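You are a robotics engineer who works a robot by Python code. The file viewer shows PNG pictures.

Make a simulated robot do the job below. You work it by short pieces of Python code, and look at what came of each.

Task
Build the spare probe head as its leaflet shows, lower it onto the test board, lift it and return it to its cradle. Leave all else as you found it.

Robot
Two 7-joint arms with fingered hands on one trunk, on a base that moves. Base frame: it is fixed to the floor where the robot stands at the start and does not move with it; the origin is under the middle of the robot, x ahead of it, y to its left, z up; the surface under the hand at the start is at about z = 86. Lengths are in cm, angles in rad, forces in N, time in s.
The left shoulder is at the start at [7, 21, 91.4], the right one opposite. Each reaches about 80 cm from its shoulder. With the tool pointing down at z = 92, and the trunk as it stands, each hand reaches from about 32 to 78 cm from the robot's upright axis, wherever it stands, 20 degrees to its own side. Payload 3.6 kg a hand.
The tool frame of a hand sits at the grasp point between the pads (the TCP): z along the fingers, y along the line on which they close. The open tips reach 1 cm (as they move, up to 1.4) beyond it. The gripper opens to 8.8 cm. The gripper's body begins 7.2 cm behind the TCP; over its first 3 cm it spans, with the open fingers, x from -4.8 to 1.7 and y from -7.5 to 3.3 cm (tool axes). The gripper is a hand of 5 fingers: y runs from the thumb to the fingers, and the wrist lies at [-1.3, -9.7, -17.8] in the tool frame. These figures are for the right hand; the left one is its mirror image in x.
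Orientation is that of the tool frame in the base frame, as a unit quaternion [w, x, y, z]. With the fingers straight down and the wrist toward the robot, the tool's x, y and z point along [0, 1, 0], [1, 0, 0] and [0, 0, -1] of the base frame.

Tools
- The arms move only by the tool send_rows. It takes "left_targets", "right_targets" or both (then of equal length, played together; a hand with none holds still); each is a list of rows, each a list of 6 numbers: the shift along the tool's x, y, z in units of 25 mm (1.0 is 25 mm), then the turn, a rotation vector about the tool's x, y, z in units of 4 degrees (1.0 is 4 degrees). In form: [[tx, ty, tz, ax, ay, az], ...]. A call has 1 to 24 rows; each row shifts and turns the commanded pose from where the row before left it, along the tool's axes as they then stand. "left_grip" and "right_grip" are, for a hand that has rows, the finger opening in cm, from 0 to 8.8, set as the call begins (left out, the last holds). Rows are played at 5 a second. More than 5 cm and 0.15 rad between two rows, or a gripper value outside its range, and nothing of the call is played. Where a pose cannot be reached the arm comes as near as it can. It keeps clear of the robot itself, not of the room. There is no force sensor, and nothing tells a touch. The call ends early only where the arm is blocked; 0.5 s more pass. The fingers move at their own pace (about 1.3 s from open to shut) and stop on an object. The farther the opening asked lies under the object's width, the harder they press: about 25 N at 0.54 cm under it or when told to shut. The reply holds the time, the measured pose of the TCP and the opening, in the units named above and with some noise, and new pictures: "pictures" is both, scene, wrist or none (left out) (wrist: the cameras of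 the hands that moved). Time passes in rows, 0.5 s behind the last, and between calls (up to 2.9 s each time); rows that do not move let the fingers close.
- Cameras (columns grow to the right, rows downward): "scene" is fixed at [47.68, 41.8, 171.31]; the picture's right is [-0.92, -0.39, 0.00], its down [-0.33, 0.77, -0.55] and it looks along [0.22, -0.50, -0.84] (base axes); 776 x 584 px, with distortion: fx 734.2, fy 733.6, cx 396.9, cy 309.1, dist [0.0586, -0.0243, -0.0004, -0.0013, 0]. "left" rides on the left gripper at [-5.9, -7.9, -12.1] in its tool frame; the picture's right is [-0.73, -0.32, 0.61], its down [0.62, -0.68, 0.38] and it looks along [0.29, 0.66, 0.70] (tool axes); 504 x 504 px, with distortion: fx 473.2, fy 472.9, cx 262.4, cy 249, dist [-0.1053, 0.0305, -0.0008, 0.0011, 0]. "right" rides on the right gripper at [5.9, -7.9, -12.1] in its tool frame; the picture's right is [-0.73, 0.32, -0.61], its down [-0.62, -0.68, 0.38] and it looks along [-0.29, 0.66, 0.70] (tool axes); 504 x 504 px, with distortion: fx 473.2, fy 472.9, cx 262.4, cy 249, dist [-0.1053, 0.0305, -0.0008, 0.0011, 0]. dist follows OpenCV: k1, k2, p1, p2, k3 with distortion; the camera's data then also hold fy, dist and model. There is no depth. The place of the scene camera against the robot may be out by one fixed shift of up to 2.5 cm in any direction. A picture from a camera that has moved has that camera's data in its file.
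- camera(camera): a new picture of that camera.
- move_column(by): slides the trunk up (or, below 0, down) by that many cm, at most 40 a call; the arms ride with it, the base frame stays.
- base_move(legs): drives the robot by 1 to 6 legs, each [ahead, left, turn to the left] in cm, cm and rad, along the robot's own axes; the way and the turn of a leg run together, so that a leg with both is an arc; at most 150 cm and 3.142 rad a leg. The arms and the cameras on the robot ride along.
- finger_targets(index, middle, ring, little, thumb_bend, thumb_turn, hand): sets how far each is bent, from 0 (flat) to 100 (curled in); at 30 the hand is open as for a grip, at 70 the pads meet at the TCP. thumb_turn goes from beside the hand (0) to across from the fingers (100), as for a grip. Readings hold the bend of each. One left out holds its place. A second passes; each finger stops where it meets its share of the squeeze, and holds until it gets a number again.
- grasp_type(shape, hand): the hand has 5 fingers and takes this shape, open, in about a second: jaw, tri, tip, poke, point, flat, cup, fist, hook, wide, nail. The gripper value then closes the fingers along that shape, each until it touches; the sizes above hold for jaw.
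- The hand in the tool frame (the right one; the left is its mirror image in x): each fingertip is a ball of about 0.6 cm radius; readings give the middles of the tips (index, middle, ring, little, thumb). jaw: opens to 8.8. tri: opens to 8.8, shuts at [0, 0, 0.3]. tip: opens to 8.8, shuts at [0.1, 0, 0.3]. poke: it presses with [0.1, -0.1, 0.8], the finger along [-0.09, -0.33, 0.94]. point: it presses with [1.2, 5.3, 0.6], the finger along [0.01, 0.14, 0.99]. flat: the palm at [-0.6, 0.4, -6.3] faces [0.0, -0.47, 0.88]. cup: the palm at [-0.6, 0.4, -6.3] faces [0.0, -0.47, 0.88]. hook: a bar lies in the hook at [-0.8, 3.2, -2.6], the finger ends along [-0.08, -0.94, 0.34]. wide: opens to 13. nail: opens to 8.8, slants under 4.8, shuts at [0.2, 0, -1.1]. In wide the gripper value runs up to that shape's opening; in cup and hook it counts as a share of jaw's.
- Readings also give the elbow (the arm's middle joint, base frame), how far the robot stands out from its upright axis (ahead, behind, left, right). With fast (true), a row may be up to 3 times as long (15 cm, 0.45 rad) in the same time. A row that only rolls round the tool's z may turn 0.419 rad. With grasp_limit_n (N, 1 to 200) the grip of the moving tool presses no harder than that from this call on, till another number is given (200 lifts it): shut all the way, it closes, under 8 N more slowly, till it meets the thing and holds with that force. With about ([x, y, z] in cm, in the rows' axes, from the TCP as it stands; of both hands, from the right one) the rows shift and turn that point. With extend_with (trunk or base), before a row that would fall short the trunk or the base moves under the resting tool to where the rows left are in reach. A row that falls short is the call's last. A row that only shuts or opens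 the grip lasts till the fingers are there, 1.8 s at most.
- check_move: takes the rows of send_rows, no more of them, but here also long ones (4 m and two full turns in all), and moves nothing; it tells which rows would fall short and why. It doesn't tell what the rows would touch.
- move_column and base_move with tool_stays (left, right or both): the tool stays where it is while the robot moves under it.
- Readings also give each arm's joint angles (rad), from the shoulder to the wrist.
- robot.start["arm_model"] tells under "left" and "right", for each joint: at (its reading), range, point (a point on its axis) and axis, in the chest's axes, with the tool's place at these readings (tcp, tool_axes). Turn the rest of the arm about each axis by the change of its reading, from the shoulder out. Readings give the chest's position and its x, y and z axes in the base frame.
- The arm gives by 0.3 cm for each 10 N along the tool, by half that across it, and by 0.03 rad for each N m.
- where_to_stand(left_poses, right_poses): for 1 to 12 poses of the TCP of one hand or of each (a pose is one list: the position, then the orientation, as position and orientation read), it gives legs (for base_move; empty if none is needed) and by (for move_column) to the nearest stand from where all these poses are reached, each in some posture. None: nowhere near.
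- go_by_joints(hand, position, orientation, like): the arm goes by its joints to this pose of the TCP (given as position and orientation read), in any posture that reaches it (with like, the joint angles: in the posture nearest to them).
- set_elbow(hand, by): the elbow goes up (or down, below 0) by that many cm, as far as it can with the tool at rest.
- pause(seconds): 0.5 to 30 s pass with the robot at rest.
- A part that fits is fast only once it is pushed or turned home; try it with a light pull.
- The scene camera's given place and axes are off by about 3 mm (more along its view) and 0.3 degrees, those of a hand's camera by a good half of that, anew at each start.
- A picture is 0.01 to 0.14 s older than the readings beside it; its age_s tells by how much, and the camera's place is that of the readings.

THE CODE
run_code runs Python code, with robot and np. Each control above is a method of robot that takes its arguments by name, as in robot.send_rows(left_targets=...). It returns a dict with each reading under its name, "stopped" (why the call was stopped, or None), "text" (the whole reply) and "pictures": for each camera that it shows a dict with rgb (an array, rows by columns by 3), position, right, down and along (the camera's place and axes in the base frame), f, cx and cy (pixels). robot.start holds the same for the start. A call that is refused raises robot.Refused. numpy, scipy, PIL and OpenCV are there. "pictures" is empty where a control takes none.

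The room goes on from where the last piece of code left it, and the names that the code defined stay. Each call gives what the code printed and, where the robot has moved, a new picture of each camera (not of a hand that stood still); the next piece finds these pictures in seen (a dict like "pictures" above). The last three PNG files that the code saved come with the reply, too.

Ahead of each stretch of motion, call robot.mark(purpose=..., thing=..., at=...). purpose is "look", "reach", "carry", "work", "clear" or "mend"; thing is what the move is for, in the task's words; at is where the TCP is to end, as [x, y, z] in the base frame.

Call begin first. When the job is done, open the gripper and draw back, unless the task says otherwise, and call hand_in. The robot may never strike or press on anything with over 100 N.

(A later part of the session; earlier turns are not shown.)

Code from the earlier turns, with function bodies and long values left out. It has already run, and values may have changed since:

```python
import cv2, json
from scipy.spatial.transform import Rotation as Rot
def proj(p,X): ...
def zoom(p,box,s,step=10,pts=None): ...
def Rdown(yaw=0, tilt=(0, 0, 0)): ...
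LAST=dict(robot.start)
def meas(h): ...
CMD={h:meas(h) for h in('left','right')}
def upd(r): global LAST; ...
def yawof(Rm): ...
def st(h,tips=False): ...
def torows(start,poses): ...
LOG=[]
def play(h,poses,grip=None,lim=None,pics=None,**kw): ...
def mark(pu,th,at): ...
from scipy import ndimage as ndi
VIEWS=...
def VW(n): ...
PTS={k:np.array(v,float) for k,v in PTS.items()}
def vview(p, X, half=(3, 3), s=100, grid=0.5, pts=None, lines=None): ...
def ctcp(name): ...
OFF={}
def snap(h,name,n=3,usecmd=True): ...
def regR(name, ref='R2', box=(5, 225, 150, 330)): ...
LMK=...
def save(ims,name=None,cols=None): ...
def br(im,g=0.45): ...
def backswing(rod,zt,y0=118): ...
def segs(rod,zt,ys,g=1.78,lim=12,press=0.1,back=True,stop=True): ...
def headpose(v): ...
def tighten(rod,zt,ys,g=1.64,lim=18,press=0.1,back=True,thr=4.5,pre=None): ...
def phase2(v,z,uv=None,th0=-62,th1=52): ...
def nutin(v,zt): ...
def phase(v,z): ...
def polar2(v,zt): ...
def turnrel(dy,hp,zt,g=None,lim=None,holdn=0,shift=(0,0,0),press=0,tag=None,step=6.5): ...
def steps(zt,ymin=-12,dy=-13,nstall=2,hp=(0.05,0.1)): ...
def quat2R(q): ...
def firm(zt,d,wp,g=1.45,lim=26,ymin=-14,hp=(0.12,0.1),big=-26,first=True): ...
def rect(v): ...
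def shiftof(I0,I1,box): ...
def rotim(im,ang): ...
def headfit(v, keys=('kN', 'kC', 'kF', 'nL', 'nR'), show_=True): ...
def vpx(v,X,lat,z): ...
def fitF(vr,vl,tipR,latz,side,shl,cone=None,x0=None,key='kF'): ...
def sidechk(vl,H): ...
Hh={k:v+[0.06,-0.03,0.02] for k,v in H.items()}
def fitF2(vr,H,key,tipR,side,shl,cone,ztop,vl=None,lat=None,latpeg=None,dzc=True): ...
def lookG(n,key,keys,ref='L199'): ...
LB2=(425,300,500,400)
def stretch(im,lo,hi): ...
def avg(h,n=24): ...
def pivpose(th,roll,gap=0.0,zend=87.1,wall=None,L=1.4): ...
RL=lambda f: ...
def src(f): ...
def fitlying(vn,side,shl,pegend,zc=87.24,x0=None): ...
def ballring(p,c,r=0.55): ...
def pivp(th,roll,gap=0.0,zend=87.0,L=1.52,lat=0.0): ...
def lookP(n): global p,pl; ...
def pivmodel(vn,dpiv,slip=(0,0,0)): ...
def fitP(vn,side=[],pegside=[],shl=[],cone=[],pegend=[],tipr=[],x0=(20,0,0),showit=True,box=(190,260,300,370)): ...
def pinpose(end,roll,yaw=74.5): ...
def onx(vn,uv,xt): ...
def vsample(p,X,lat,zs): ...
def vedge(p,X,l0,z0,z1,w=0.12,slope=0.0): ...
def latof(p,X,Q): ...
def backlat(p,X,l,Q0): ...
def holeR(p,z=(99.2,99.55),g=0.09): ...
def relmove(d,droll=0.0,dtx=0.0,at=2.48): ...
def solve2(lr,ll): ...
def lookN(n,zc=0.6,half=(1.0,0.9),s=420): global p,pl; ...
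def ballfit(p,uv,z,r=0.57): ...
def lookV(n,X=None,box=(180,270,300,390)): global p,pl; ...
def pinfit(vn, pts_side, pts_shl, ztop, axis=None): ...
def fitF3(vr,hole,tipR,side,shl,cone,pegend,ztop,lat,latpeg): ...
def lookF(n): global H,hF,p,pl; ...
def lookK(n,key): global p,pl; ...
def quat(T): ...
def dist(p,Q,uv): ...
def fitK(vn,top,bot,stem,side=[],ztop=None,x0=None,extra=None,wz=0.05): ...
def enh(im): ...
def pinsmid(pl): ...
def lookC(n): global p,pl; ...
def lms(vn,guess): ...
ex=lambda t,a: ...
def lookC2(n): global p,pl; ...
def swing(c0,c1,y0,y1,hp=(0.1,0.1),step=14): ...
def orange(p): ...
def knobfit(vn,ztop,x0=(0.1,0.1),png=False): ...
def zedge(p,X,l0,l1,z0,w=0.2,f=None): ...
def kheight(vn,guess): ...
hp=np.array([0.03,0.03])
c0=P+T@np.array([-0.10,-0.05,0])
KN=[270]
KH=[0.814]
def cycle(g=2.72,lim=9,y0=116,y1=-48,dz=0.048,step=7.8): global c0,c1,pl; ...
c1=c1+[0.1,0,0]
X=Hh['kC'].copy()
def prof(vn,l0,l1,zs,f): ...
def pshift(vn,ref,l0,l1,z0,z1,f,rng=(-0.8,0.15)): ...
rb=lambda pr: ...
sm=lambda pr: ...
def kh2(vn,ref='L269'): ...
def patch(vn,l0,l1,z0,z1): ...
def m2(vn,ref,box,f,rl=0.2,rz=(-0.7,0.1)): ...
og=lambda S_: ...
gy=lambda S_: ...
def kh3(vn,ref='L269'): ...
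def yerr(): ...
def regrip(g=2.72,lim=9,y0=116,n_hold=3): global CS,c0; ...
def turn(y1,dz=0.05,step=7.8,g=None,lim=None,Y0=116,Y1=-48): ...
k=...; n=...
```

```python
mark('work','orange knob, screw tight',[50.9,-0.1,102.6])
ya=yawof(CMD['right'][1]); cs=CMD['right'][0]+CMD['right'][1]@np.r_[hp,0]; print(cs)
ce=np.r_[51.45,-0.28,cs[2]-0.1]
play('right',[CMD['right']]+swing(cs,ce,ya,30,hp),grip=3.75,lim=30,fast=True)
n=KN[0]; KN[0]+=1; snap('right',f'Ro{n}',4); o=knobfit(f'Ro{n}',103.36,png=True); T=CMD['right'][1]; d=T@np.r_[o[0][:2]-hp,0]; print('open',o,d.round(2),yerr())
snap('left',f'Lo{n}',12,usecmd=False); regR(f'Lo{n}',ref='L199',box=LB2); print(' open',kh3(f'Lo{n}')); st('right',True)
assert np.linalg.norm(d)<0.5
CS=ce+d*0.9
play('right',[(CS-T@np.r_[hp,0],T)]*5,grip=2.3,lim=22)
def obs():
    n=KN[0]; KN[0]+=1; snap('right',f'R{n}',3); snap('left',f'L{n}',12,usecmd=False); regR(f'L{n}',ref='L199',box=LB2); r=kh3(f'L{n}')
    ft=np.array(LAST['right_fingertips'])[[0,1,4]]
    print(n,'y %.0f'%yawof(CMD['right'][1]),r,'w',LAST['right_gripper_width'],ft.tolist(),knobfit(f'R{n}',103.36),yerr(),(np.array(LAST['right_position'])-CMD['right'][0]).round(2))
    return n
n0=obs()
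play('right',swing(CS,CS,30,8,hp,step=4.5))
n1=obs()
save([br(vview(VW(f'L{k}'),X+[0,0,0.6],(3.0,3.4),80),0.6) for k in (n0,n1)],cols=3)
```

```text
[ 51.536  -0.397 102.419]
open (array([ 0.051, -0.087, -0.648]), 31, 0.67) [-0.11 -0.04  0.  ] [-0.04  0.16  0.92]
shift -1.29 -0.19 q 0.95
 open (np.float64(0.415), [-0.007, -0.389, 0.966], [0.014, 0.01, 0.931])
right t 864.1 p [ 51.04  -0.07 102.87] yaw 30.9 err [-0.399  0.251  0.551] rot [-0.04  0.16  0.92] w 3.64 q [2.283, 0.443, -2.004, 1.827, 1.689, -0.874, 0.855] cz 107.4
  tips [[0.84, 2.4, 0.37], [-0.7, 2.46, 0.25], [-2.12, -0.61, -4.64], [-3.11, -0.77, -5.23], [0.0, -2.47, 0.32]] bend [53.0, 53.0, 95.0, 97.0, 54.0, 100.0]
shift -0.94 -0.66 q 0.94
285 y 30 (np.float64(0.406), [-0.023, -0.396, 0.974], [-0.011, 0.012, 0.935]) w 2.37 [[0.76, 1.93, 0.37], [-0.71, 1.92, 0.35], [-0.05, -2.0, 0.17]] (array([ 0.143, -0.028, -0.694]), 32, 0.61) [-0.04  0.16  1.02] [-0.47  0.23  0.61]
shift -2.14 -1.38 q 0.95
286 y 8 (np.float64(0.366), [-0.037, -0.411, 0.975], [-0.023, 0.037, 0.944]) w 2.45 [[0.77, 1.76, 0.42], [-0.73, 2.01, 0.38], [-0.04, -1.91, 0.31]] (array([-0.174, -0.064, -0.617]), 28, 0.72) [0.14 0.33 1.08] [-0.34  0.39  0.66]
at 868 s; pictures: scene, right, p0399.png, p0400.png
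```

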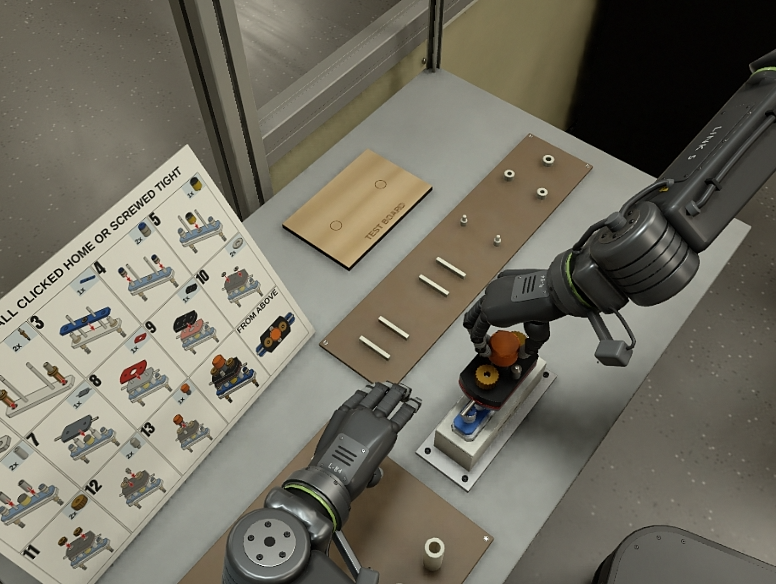

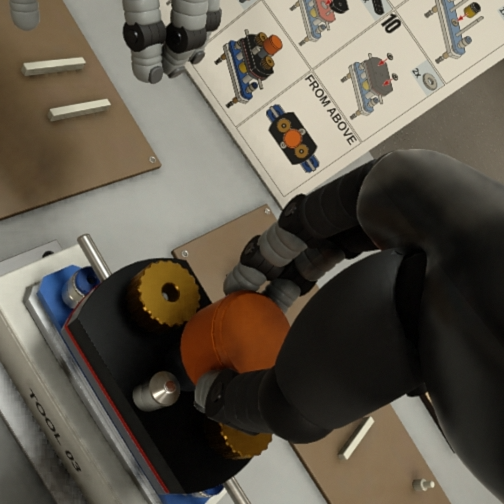

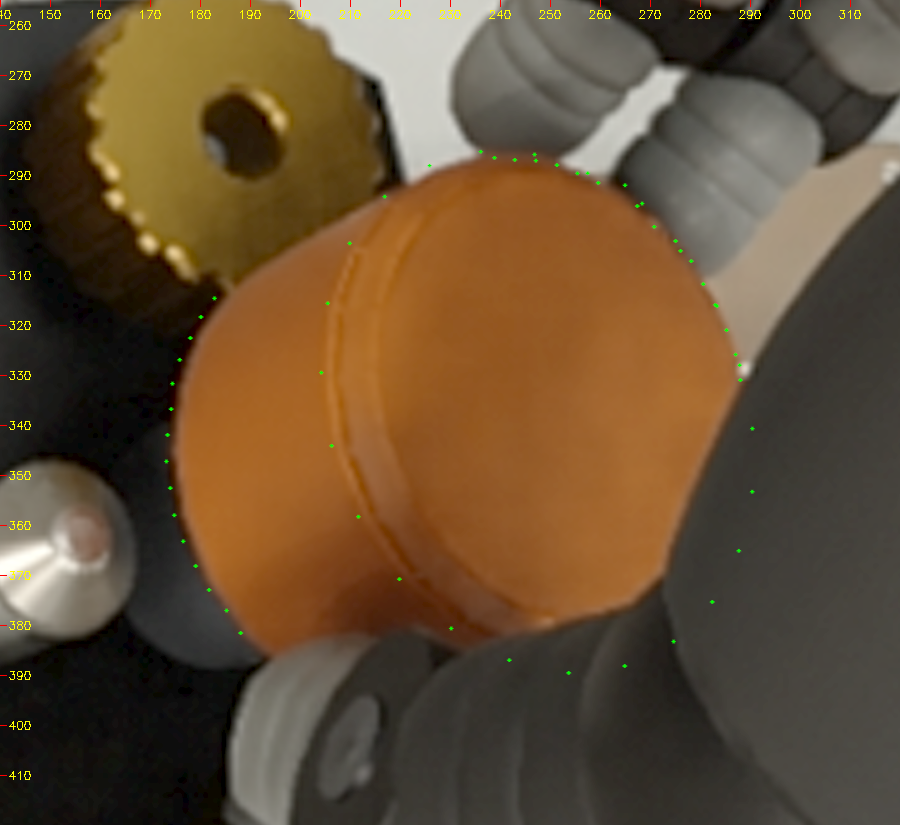

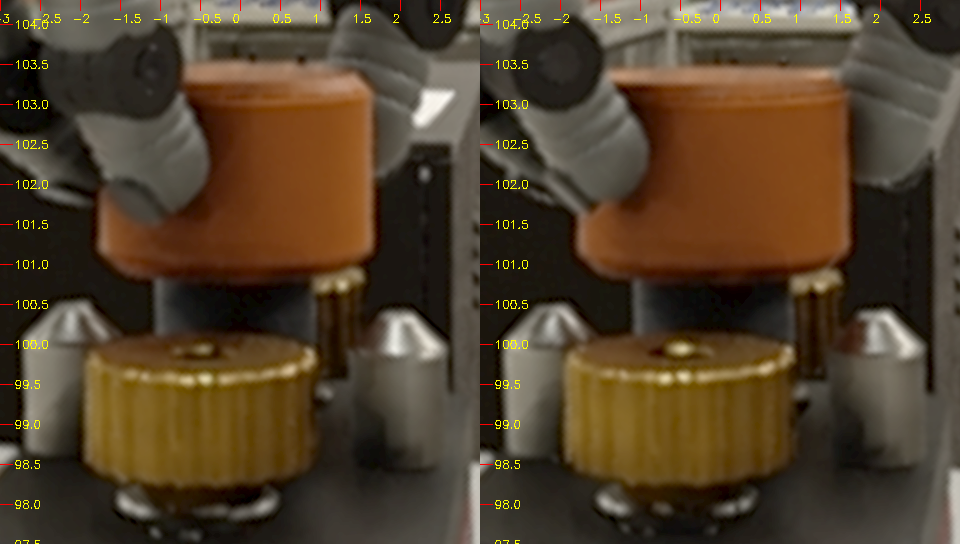

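```python
snap('right','Rq1',12); snap('left','Lq1',20,usecmd=False); regR('Lq1',ref='L199',box=LB2); print(kh3('Lq1'))
def enh(im,lo,hi): return np.clip((im.astype(np.float32)-lo)*255/(hi-lo),0,255).astype(np.uint8)
save([br(zoom(VW(k),(110,250,320,440),4,20),0.6) for k in ('R285','Rq1')])
save([br(vview(VW(k),X+[0,0,0.6],(3.0,3.4),130),0.6) for k in ('Lo284','Lq1')])
```

```text
shift -2.14 -1.38 q 0.95
(np.float64(0.37), [-0.04, -0.407, 0.974], [-0.023, 0.037, 0.944])
at 868 s; pictures: p0401.png, p0402.png
```

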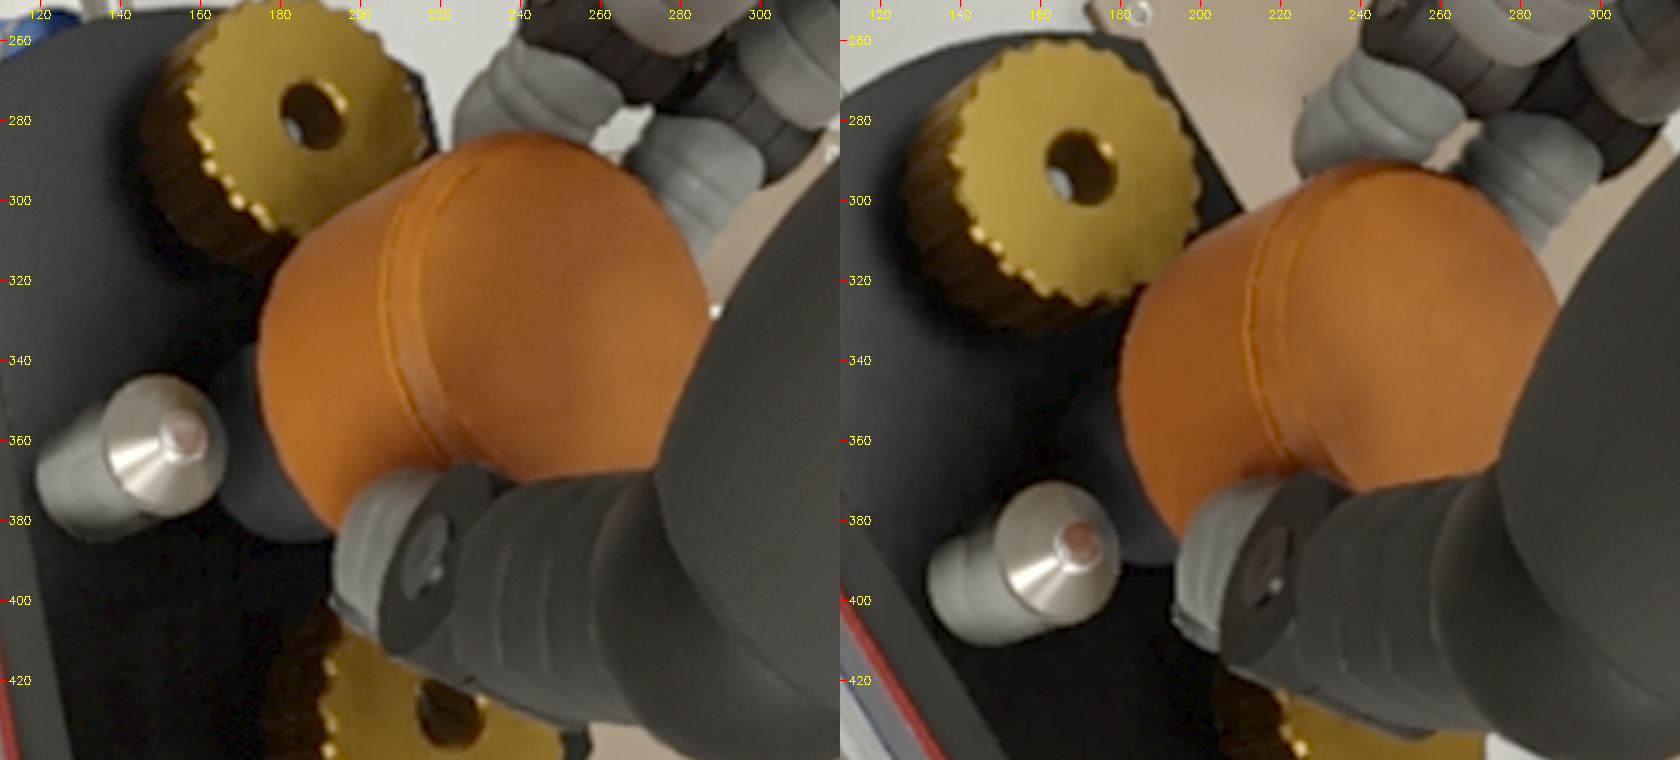

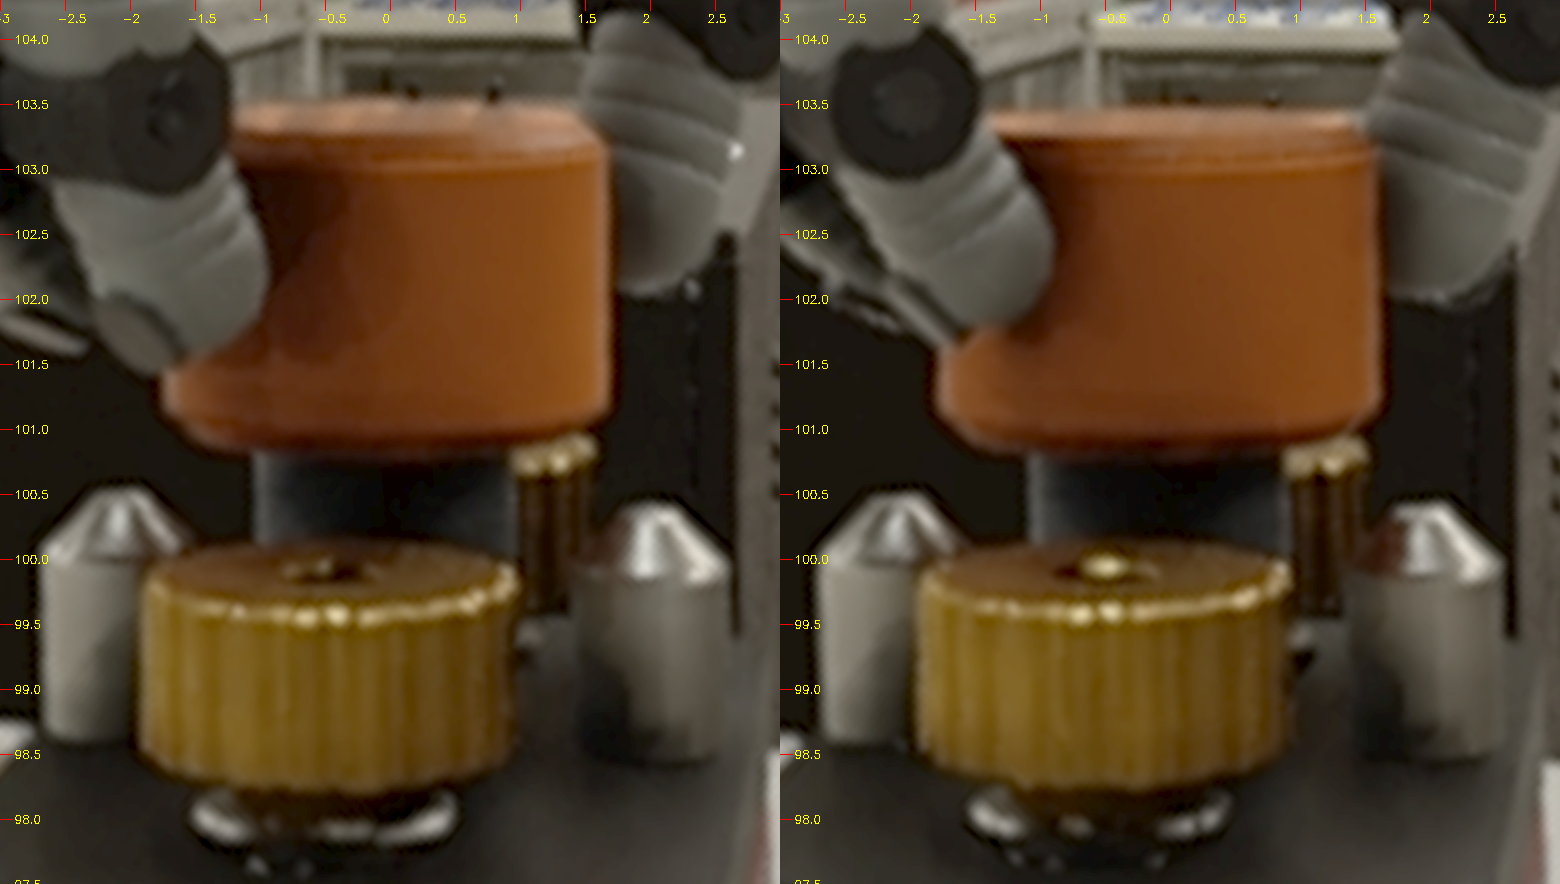

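```python
def unwrap(vn,ztop=103.36,dz=0.25,rs=np.arange(1.3,1.95,0.005),ths=np.arange(0,360,0.5)):
    p=VW(vn); P,T=ctcp(vn); o=knobfit(vn,ztop)[0]; c=P+T@o
    Rr,Th=np.meshgrid(rs,np.radians(ths),indexing='ij')
    Q=c+(Rr*np.cos(Th)).reshape(-1,1)*T[:,0]+(Rr*np.sin(Th)).reshape(-1,1)*T[:,1]-[0,0,dz]
    uv=proj(p,Q).astype(np.float32); im=cv2.remap(p['rgb'].astype(np.float32),uv[:,0].reshape(Rr.shape),uv[:,1].reshape(Rr.shape),cv2.INTER_CUBIC); return im
ims=[]
for k in ('Ro284','R285','R286','Rq1'):
    u=unwrap(k,ths=np.arange(-100,150,0.15)); g=u[...,0]; g=g-ndi.gaussian_filter(g,(14,14)); ims.append(np.repeat(np.clip(128+g*14,0,255).astype(np.uint8)[...,None],3,2))
save(ims,cols=1)
```

```text
at 868 s; pictures: p0403.png
```

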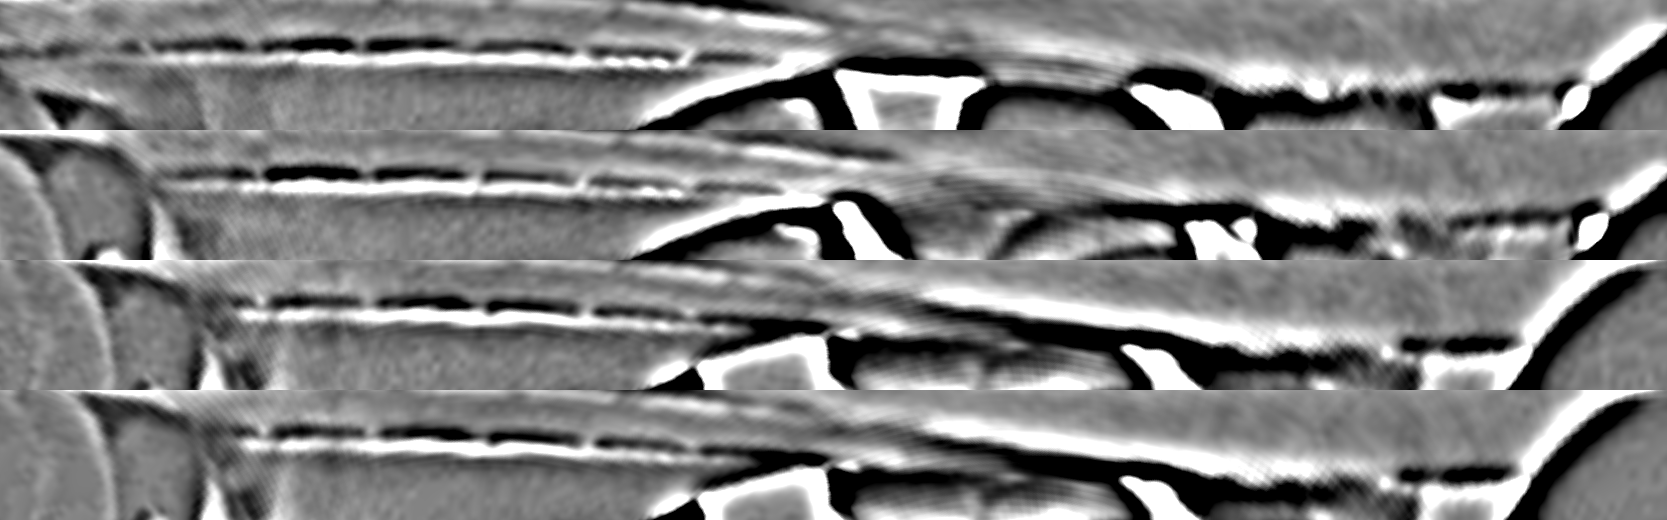

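```python
def phase(vn,ztop=103.36,png=False):
    ths=np.arange(-64,-2,0.2); u=unwrap(vn,ztop,ths=ths); g=u[...,0]; g=ndi.gaussian_filter(g-ndi.gaussian_filter(g,(14,10)),(1.5,2))
    d=g[10:,:]-g[:-10,:]   # dark line above the bright one
    row=ndi.gaussian_filter1d(d,25,axis=1)[20:85].argmax(0)+20; fit=np.polyval(np.polyfit(ths,row,2),ths)
    v=np.array([g[max(int(r)-5,0):int(r)+4,i].min() for i,r in enumerate(fit)]); v=v-ndi.gaussian_filter1d(v,40)
    per=360/22; z=(np.maximum(v,0)**2*np.exp(2j*np.pi*ths/per)).sum()/(np.maximum(v,0)**2).sum()
    return (np.angle(z)/2/np.pi*per)%per,abs(z)
def mq(vn):
    P,T=ctcp(vn); return yawof(T)
per=360/22
for k,zt in [('Ro274',103.56),('R274',103.5),('Ro275',103.5),('R275',103.45),('Ro276',103.45),('R276',103.4),('Ro277',103.4),('R278',103.39),('R279',103.38),('R280',103.36),('Ro281',103.36),('R282',103.36),('R283',103.36),('Ro284',103.36),('R285',103.36),('R286',103.36),('Rq1',103.36)]:
    ph,q=phase(k,zt); y=mq(k); print(k,'yaw %.1f phase %.1f q %.2f world %.1f'%(y,ph,q,(y-ph)%per))
```

```text
Ro274 yaw 116.4 phase 3.2 q 0.94 world 15.0
R274 yaw -47.5 phase 7.7 q 0.73 world 10.2
Ro275 yaw 116.4 phase 8.4 q 0.96 world 9.8
R275 yaw -47.7 phase 4.4 q 0.95 world 13.4
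Ro276 yaw 116.4 phase 4.0 q 0.97 world 14.3
R276 yaw -47.4 phase 15.0 q 0.70 world 3.1
Ro277 yaw 116.5 phase 14.7 q 0.96 world 3.6
R278 yaw 61.7 phase 12.1 q 0.92 world 0.5
R279 yaw 6.7 phase 10.0 q 0.96 world 13.1
R280 yaw -47.3 phase 4.3 q 0.93 world 13.8
Ro281 yaw 116.6 phase 3.3 q 0.95 world 15.1
R282 yaw 34.7 phase 9.1 q 0.90 world 9.2
R283 yaw -47.2 phase 8.0 q 0.06 world 10.2
Ro284 yaw 30.6 phase 3.3 q 0.91 world 10.9
R285 yaw 30.6 phase 3.9 q 0.96 world 10.3
R286 yaw 8.7 phase 4.4 q 0.96 world 4.3
Rq1 yaw 8.7 phase 4.7 q 0.95 world 4.0
at 868 s; pictures: none, as the robot has not moved
```

```python
mark('work','orange knob, screw tight',[50.9,-0.1,102.8])
CS2=CS+np.array([0.0,-0.12,0])
play('right',swing(CS,CS2,8,-1,hp,step=3))
n=obs(); snap('right',f'R{n}b',8); ph,q=phase(f'R{n}b'); y=mq(f'R{n}b'); print('yaw %.1f phase %.1f q %.2f world %.1f'%(y,ph,q,(y-ph)%per))
```

```text
shift -1.76 -1.13 q 0.95
287 y -1 (np.float64(0.367), [0.021, -0.383, 0.975], [0.04, 0.065, 0.945]) w 2.44 [[0.77, 1.76, 0.42], [-0.79, 1.95, 0.32], [0.17, -2.09, 0.32]] (array([-0.052, -0.114, -0.645]), 28, 0.75) [0.17 0.48 1.16] [-0.35  0.29  0.57]
yaw -0.2 phase 11.0 q 0.89 world 5.2
at 870 s; pictures: scene, right
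```

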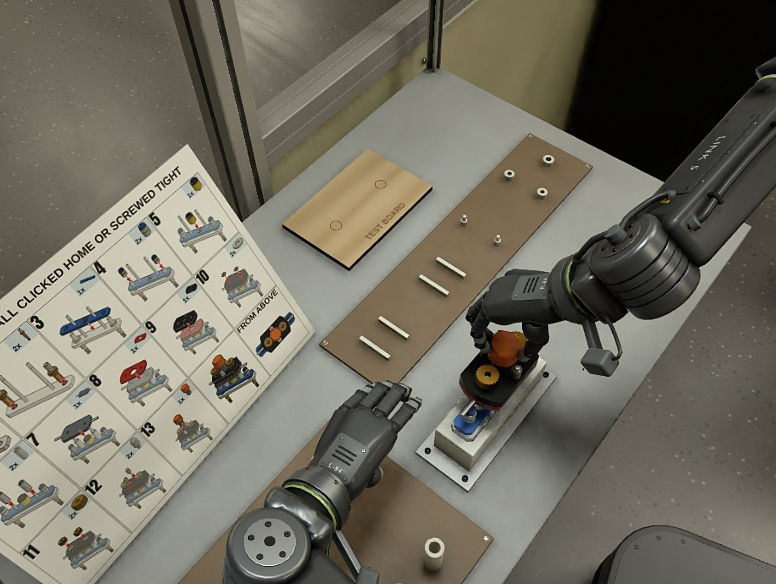

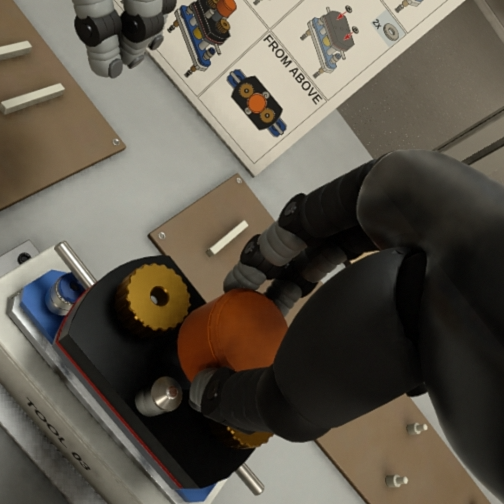

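```python
mark('work','orange knob, screw tight',[50.9,-0.1,102.8])
T=CMD['right'][1]
play('right',[CMD['right']]*3+swing(CS2,CS2+[0,-0.05,0],-1,-13,hp,step=3),grip=1.9,lim=35)
n=obs(); snap('right',f'R{n}b',8); ph,q=phase(f'R{n}b'); y=mq(f'R{n}b'); print('yaw %.1f phase %.1f q %.2f world %.1f'%(y,ph,q,(y-ph)%per))
save([br(zoom(VW(f'L{n}'),(0,0,504,504),2,50),0.7)])
```

```text
shift -1.53 -1.51 q 0.86
288 y -13 (np.float64(0.352), [-0.05, -0.242, 0.962], [-0.032, 0.22, 0.781]) w 2.32 [[0.82, 1.64, 0.27], [-0.6, 2.13, 0.31], [-0.25, -1.95, 0.23]] (array([-0.328,  0.093, -0.506]), 27, 0.46) [-0.09 -0.07  1.55] [-0.35  0.45  0.84]
yaw -12.0 phase 15.0 q 0.82 world 5.7
at 872 s; pictures: scene, right, p0404.png
```

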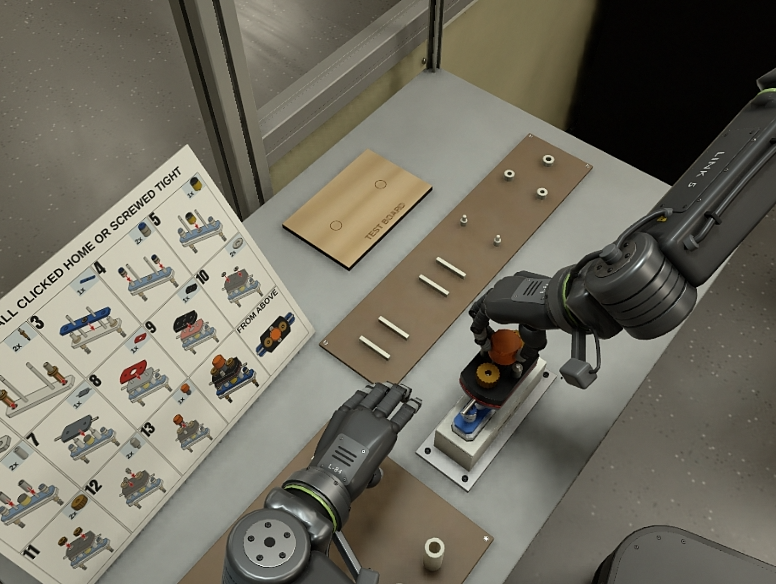

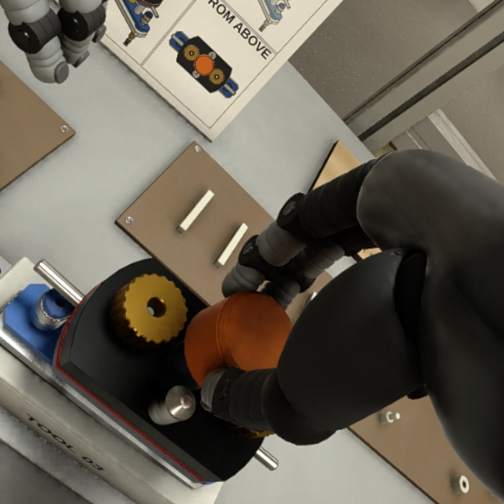

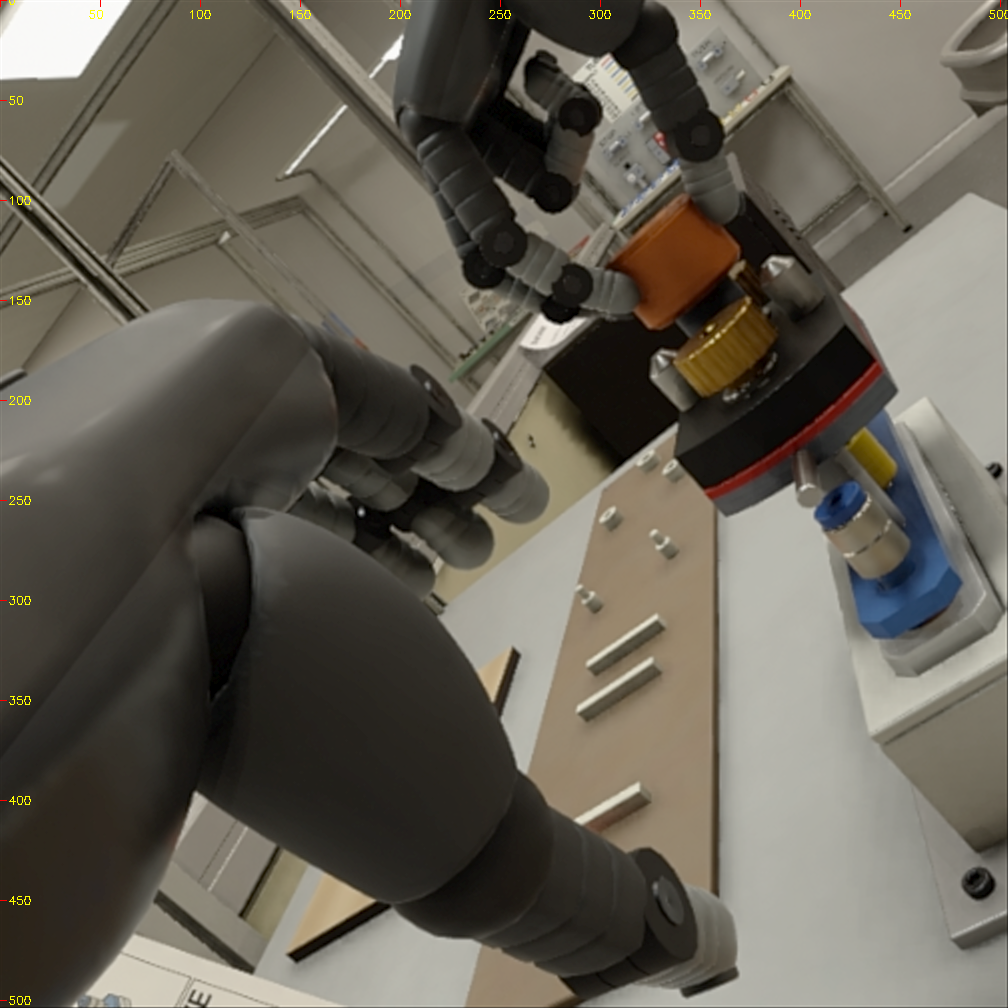

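```python
mark('clear','orange knob',[50.9,-0.15,102.8])
cs=CMD['right'][0]+CMD['right'][1]@np.r_[hp,0]
play('right',[CMD['right']]*2+swing(cs,cs+[0.05,0.05,0],-13,-16.3,hp,step=2),grip=4.8,lim=30)
n=KN[0]; KN[0]+=1; snap('right',f'Ro{n}',8); snap('left',f'Lo{n}',12,usecmd=False); regR(f'Lo{n}',ref='L199',box=LB2); print(n,kh3(f'Lo{n}'),knobfit(f'Ro{n}',103.36),phase(f'Ro{n}'),mq(f'Ro{n}')); st('right',True)
```

```text
shift -1.22 -0.88 q 0.97
289 (np.float64(0.392), [-0.001, -0.404, 0.98], [0.005, 0.018, 0.953]) (array([ 0.093, -0.176, -0.631]), 28, 0.27) (np.float64(12.331413600403579), np.float64(0.8455123903743819)) -15.541515213719746
right t 873.9 p [ 50.97  -0.31 102.96] yaw -15.1 err [-0.392  0.147  0.641] rot [-0.11  0.34  1.19] w 4.92 q [2.428, 0.175, -2.124, 1.756, 1.71, -1.192, 1.693] cz 107.33
  tips [[0.62, 2.92, 0.43], [-0.71, 3.02, 0.34], [-2.13, -0.6, -4.67], [-3.14, -0.67, -5.18], [0.1, -3.11, 0.28]] bend [48.0, 48.0, 95.0, 96.0, 48.0, 100.0]
at 874 s; pictures: scene, right
```

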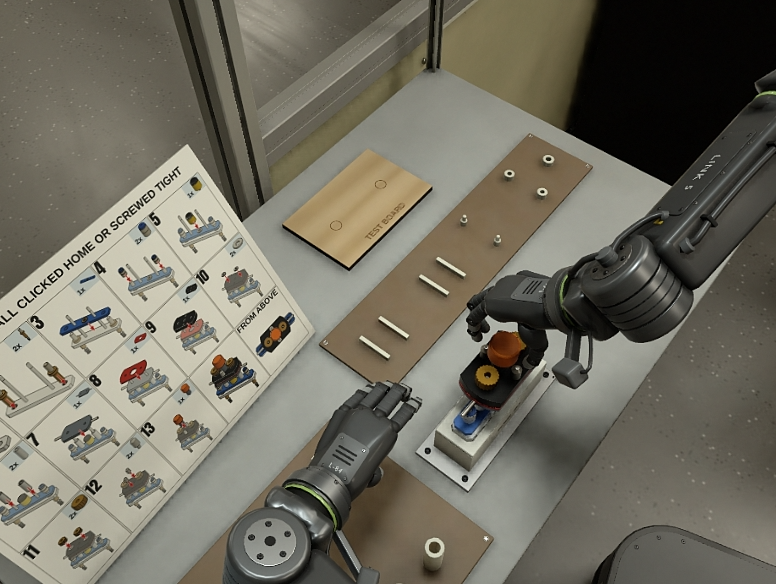

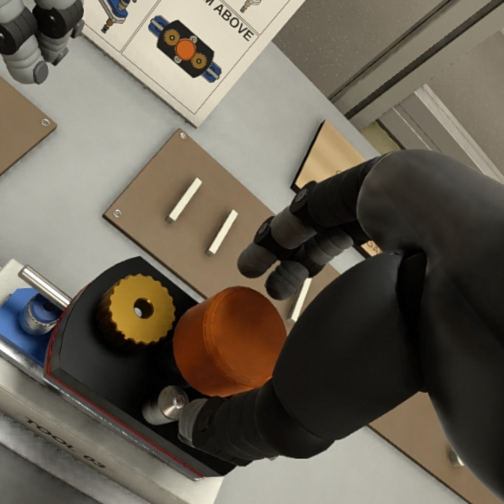

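```python
P0,T0=CMD['right']; off=np.array([-0.4,0.15,0.6])
Tb=np.array([80.36,-24.8,102.9])-off
for dx,dzt in ((6,0),(8,0),(10,0),(6,6),(8,6),(5,10),(7,10)):
    s=np.array([dx,0,dzt]); ps=[(P0-s,T0),(P0-s+[0,0,8],T0)]+[((P0+[0,0,8])*(1-t)+(Tb+[0,0,4])*t-s,T0) for t in np.linspace(0.1,1,10)]+[(Tb-s-[0,0,0.8],T0),(Tb-s-[-1,0,0.8],T0)]
    r=robot.check_move(right_targets=torows(CMD['right'],ps)); print(dx,dzt,r['text'][:330].replace('\n',' '))
for dx,dzt in ((6,0),(8,0),(10,0),(8,6),(7,10)):
    s=np.array([dx,0,dzt]); ps=[(CMD['left'][0]-s*t,CMD['left'][1]) for t in (0.25,0.5,0.75,1)]
    r=robot.check_move(left_targets=torows(CMD['left'],ps)); print('L',dx,dzt,r['text'][:330].replace('\n',' '))
st('left',False)
```

```text
6 0 right hand would fall short: row 12, 14 (row 12: the arm is stretched; short by 0.5 cm and 0.0 rad; the last pose is in reach with the trunk moved by 5.0 cm; with extend_with the robot looks for a place from which the rows are in reach) right fingertips at the last pose, as now bent (base frame): [[78.9, -24.4, 101.7], [78.5, -2
8 0 every row is in reach right fingertips at the last pose, as now bent (base frame): [[76.9, -24.5, 101.7], [76.5, -25.8, 101.8], [72.7, -26.2, 106.8], [72.3, -27.2, 107.3], [70.8, -23.6, 101.9]]
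10 0 every row is in reach right fingertips at the last pose, as now bent (base frame): [[74.9, -24.5, 101.7], [74.5, -25.9, 101.8], [70.7, -26.3, 106.8], [70.3, -27.2, 107.3], [68.8, -23.6, 101.9]]
6 6 every row is in reach right fingertips at the last pose, as now bent (base frame): [[78.9, -24.4, 95.7], [78.5, -25.8, 95.8], [74.7, -26.2, 100.8], [74.3, -27.1, 101.3], [72.8, -23.5, 95.8]]
8 6 every row is in reach right fingertips at the last pose, as now bent (base frame): [[76.9, -24.5, 95.7], [76.5, -25.8, 95.8], [72.7, -26.2, 100.8], [72.3, -27.2, 101.3], [70.8, -23.5, 95.9]]
5 10 every row is in reach right fingertips at the last pose, as now bent (base frame): [[79.9, -24.4, 91.7], [79.5, -25.8, 91.8], [75.7, -26.2, 96.8], [75.3, -27.1, 97.3], [73.8, -23.5, 91.8]]
7 10 every row is in reach right fingertips at the last pose, as now bent (base frame): [[77.9, -24.4, 91.7], [77.5, -25.8, 91.8], [73.7, -26.2, 96.8], [73.3, -27.1, 97.3], [71.8, -23.5, 91.9]]
L 6 0 every row is in reach left fingertips at the last pose, as now bent (base frame): [[51.1, 9.5, 102.1], [52.6, 9.3, 102.2], [53.9, 9.3, 102.4], [55.3, 10.0, 103.3], [52.6, 16.3, 97.3]]
L 8 0 every row is in reach left fingertips at the last pose, as now bent (base frame): [[49.1, 9.5, 102.1], [50.6, 9.3, 102.2], [51.9, 9.3, 102.4], [53.3, 10.0, 103.3], [50.6, 16.3, 97.3]]
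L 10 0 every row is in reach left fingertips at the last pose, as now bent (base frame): [[47.1, 9.5, 102.1], [48.6, 9.3, 102.2], [49.9, 9.3, 102.4], [51.3, 9.9, 103.3], [48.6, 16.3, 97.3]]
L 8 6 every row is in reach left fingertips at the last pose, as now bent (base frame): [[49.1, 9.5, 96.1], [50.6, 9.3, 96.2], [51.9, 9.3, 96.4], [53.3, 10.0, 97.3], [50.6, 16.3, 91.3]]
L 7 10 every row is in reach left fingertips at the last pose, as now bent (base frame): [[50.1, 9.5, 92.1], [51.6, 9.4, 92.2], [52.9, 9.3, 92.4], [54.3, 10.0, 93.3], [51.6, 16.4, 87.3]]
left t 873.9 p [ 58.29  13.   100.13] yaw -98.2 err [ 0.09 -0.02 -0.01] rot [-0.01 -0.18  0.18] w 7.38 q [1.634, 0.653, -1.632, 0.981, 2.878, -1.395, -1.51] cz 107.33
at 874 s; pictures: scene
```

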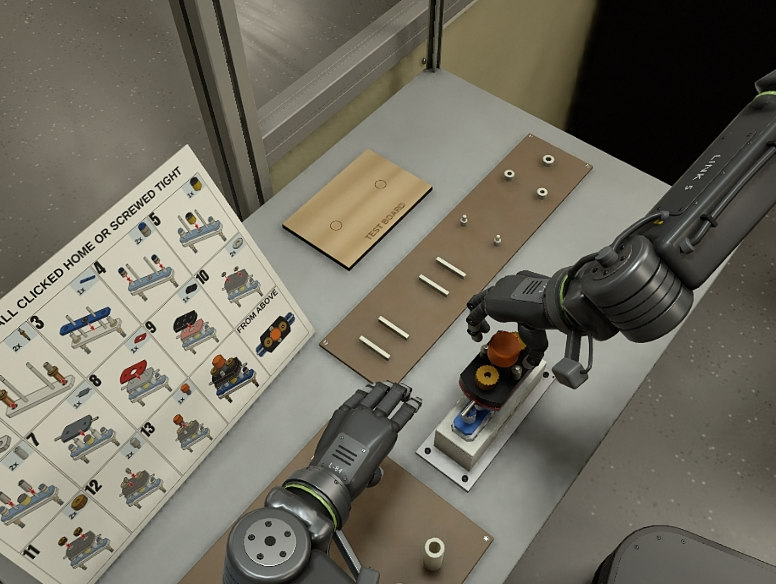

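```python
mark('reach','probe head',[50.95,-0.3,102.95])
r=upd(robot.base_move(legs=[[8.0,0,0]],tool_stays='both')); print(r['text'][:400]); print(LAST['robot x, y, heading'],LAST['chest position'])
st('right',True); st('left',False)
```

```text
time: 876.1
left_position: [58.47, 13.19, 100.17]
left_orientation: [0.302, 0.951, -0.067, -0.019]
left_gripper_width: 7.38
left_shape: jaw
left_bend: [37.0, 37.0, 37.0, 41.0, 37.0, 98.0]
left_fingertips: [[-0.54, 4.16, 0.37], [1.0, 4.24, 0.26], [2.26, 4.28, -0.04], [3.68, 4.02, -1.26], [0.05, -4.28, 0.31]]
left_joint angles: [1.625, 0.937, -1.595, 1.504, 2.824, -1.169, -1.415]
left_elbow: [35.8, 
[8.28, -0.09, 0.003] [8.58, 0.2, 107.43]
right t 876.1 p [ 51.16  -0.24 103.04] yaw -15.3 err [-0.202  0.217  0.721] rot [-0.05  0.25  1.03] w 4.92 q [2.566, 0.202, -2.068, 2.026, 1.761, -1.206, 1.89] cz 107.43
  tips [[0.62, 2.92, 0.43], [-0.71, 3.02, 0.34], [-2.13, -0.6, -4.67], [-3.14, -0.67, -5.18], [0.1, -3.11, 0.28]] bend [48.0, 48.0, 95.0, 96.0, 48.0, 100.0]
left t 876.1 p [ 58.47  13.19 100.17] yaw -98.2 err [0.27 0.17 0.03] rot [-0.01 -0.18  0.18] w 7.38 q [1.625, 0.937, -1.595, 1.504, 2.824, -1.169, -1.415] cz 107.43
at 876 s; pictures: scene
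```

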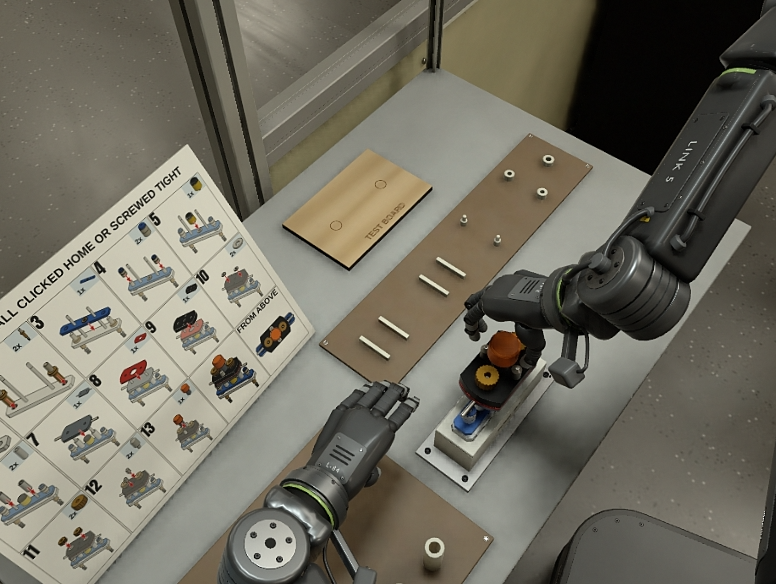

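```python
Pm,Tm=meas('right'); CMD['right']=(Pm.copy(),Rdown(-15.3)); OFF['right']=(np.zeros(3),np.eye(3))
Pl,Tl=meas('left'); CMD['left']=(Pl.copy(),CMD['left'][1])
snap('right','Rp0',10); snap('left','Lp0',16,usecmd=False); snap('scene','Sp0',10)
print(knobfit('Rp0',103.36,png=True)); print(ctcp('Rp0')[0],Pm)
print({k:v for k,v in LMK.items()}); print({k:np.round(PTS[k],2).tolist() for k in LMK})
save([br(zoom(VW('Lp0'),(300,150,504,480),3,20),0.7)])
```

```text
(array([-0.078, -0.245, -0.375]), 29, 0.49)
[ 51.166  -0.261 102.984] [ 51.16  -0.24 103.04]
{'rodL': (0.19, {'pol': -1, 'd': 0.12}), 'rodR': (0.19, {'pol': -1, 'd': 0.12}), 'sA': (0.29, {'pol': -1, 'd': 0.25}), 'sB': (0.29, {'pol': -1, 'd': 0.25}), 'sC': (0.29, {'pol': -1, 'd': 0.25}), 'cA': (0.68, {'d': 0.2}), 'gL': (0.34, {'pol': 1, 'd': 0.25}), 'gR': (0.34, {'pol': 1, 'd': 0.25}), 'hL': (0.64, {'d': 0.15}), 'hR': (0.64, {'d': 0.15}), 'tR': (0.95, {'d': 0.3}), 'tL': (0.95, {'d': 0.3}), 'kC': (0.43, {'pol': 1, 'd': 0.2}), 'kN': (0.32, {'pol': 1, 'd': 0.2}), 'kF': (0.32, {'pol': 1, 'd': 0.2}), 'sD': (0.29, {'pol': -1, 'd': 0.25}), 'sE': (0.29, {'pol': -1, 'd': 0.25}), 'sF': (0.29, {'pol': -1, 'd': 0.25})}
{'rodL': [51.69, 2.58, 99.75], 'rodR': [50.19, -2.82, 99.75], 'sA': [74.3, -1.14, 86.72], 'sB': [64.07, 1.69, 86.72], 'sC': [68.19, 8.71, 86.71], 'cA': [57.41, 14.93, 88.65], 'gL': [65.63, 19.53, 88.11], 'gR': [64.66, 14.02, 88.1], 'hL': [52.31, 4.92, 91.82], 'hR': [49.55, -5.2, 91.84], 'tR': [78.98, -29.87, 86.98], 'tL': [81.73, -19.76, 86.98], 'kC': [50.9, -0.08, 98.63], 'kN': [48.91, 0.48, 98.64], 'kF': [52.9, -0.63, 98.62], 'sD': [50.79, -46.47, 86.72], 'sE': [45.99, 14.89, 86.73], 'sF': [61.01, -49.38, 86.72]}
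at 876 s; pictures: p0405.png, p0406.png
```

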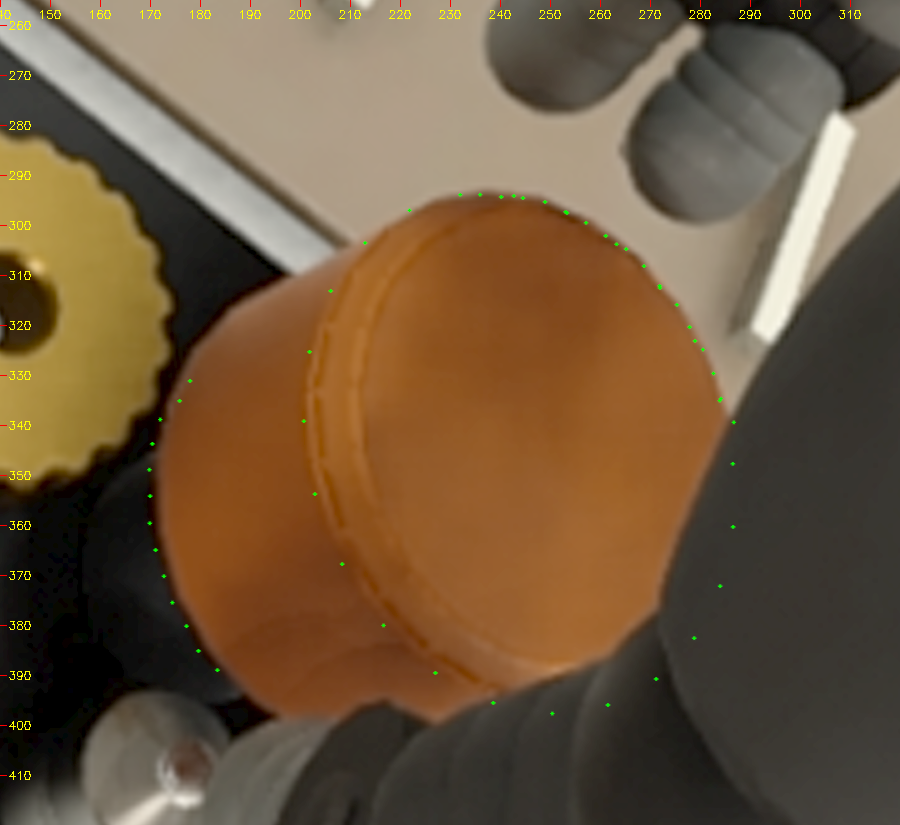

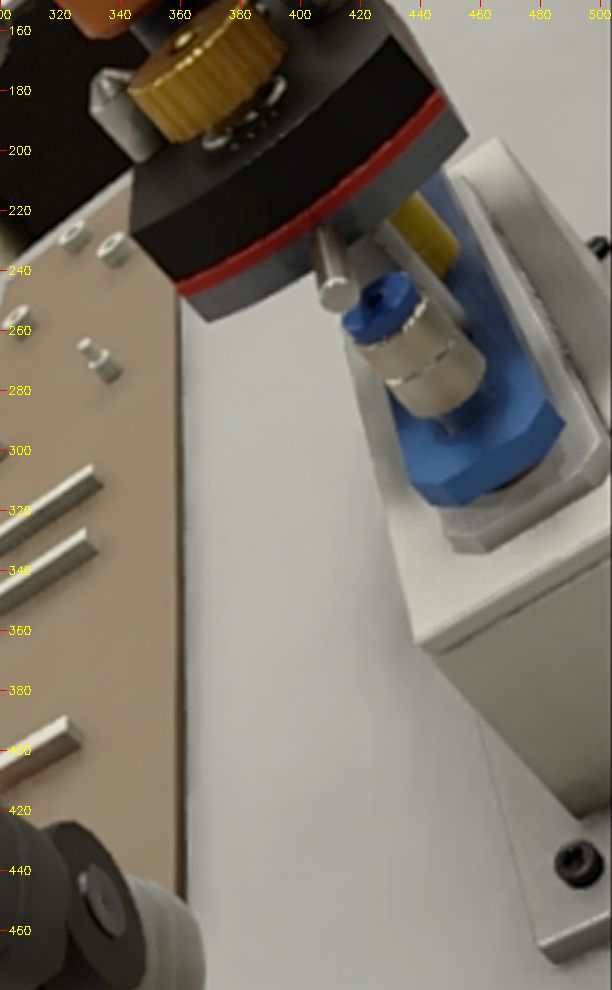

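```python
P,T=CMD['right']; d=T@np.r_[-0.078-0.03,-0.245-0.03,0]; PG=P+d+[0,0,-0.5]; print(PG)
mark('reach','probe head, by its knob',PG)
play('right',[(P+(PG-P)*t,T) for t in (0.35,0.8,1,1)],grip=3.5,lim=30)
snap('right','Rp1',6); o=knobfit('Rp1',103.36); print(o); st('right',False)
d=T@np.r_[o[0][:2]-hp,0]; PG=PG+(d*0.8 if np.linalg.norm(d)>0.12 else 0)
play('right',[(PG,T)]*6,grip=2.3,lim=22)
snap('right','Rp2',10); snap('left','Lp2',16,usecmd=False); print(knobfit('Rp2',103.36)); st('right',True)
def pm(a,b,box,r=8):
    x0,y0,x1,y1=box
    def gm(n): i=cv2.GaussianBlur(cv2.cvtColor(VIEWS[n][1]['rgb'],7).astype(np.float32),(0,0),1); return np.hypot(cv2.Sobel(i,5,1,0),cv2.Sobel(i,5,0,1))
    A=gm(a);B=np.pad(gm(b),r); m=cv2.matchTemplate(B[y0:y1+2*r,x0:x1+2*r],A[y0:y1,x0:x1],cv2.TM_CCOEFF_NORMED); j,i=np.unravel_index(m[1:-1,1:-1].argmax(),(2*r-1,2*r-1)); i+=1;j+=1
    return np.array([i-r+(m[j,i-1]-m[j,i+1])/(2*(m[j,i-1]-2*m[j,i]+m[j,i+1])),j-r+(m[j-1,i]-m[j+1,i])/(2*(m[j-1,i]-2*m[j,i]+m[j+1,i])),m[j,i]]).round(2)
for nm,b in (('rails',(280,295,345,365)),('nut',(335,145,400,205)),('fitting',(405,230,495,335)),('screw',(470,410,503,475))): print(nm,pm('Lp0','Lp2',b))
```

```text
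[ 50.866  -0.272 102.54 ]
(array([ 0.084,  0.194, -0.886]), 25, 0.77)
right t 877.3 p [ 50.89  -0.32 102.42] yaw -15.3 err [ 0.024 -0.048 -0.12 ] rot [-0.12  0.34  0.03] w 3.55 q [2.564, 0.201, -2.07, 2.044, 1.752, -1.201, 1.913] cz 107.39
(array([ 0.031,  0.051, -0.925]), 25, 0.64)
right t 879.1 p [ 50.98  -0.16 102.32] yaw -15.3 err [-0.024  0.105 -0.22 ] rot [-0.12  0.34  0.03] w 2.53 q [2.559, 0.199, -2.072, 2.039, 1.751, -1.201, 1.909] cz 107.39
  tips [[0.73, 1.89, 0.27], [-0.72, 1.9, 0.33], [-2.11, -0.68, -5.42], [-3.09, -0.5, -5.91], [-0.01, -2.1, 0.35]] bend [58.0, 58.0, 100.0, 100.0, 58.0, 100.0]
rails [-0.65  1.18  0.98]
nut [-0.97  1.55  0.89]
fitting [-0.82  1.37  0.96]
screw [-0.73  1.36  0.97]
at 879 s; pictures: scene, right
```

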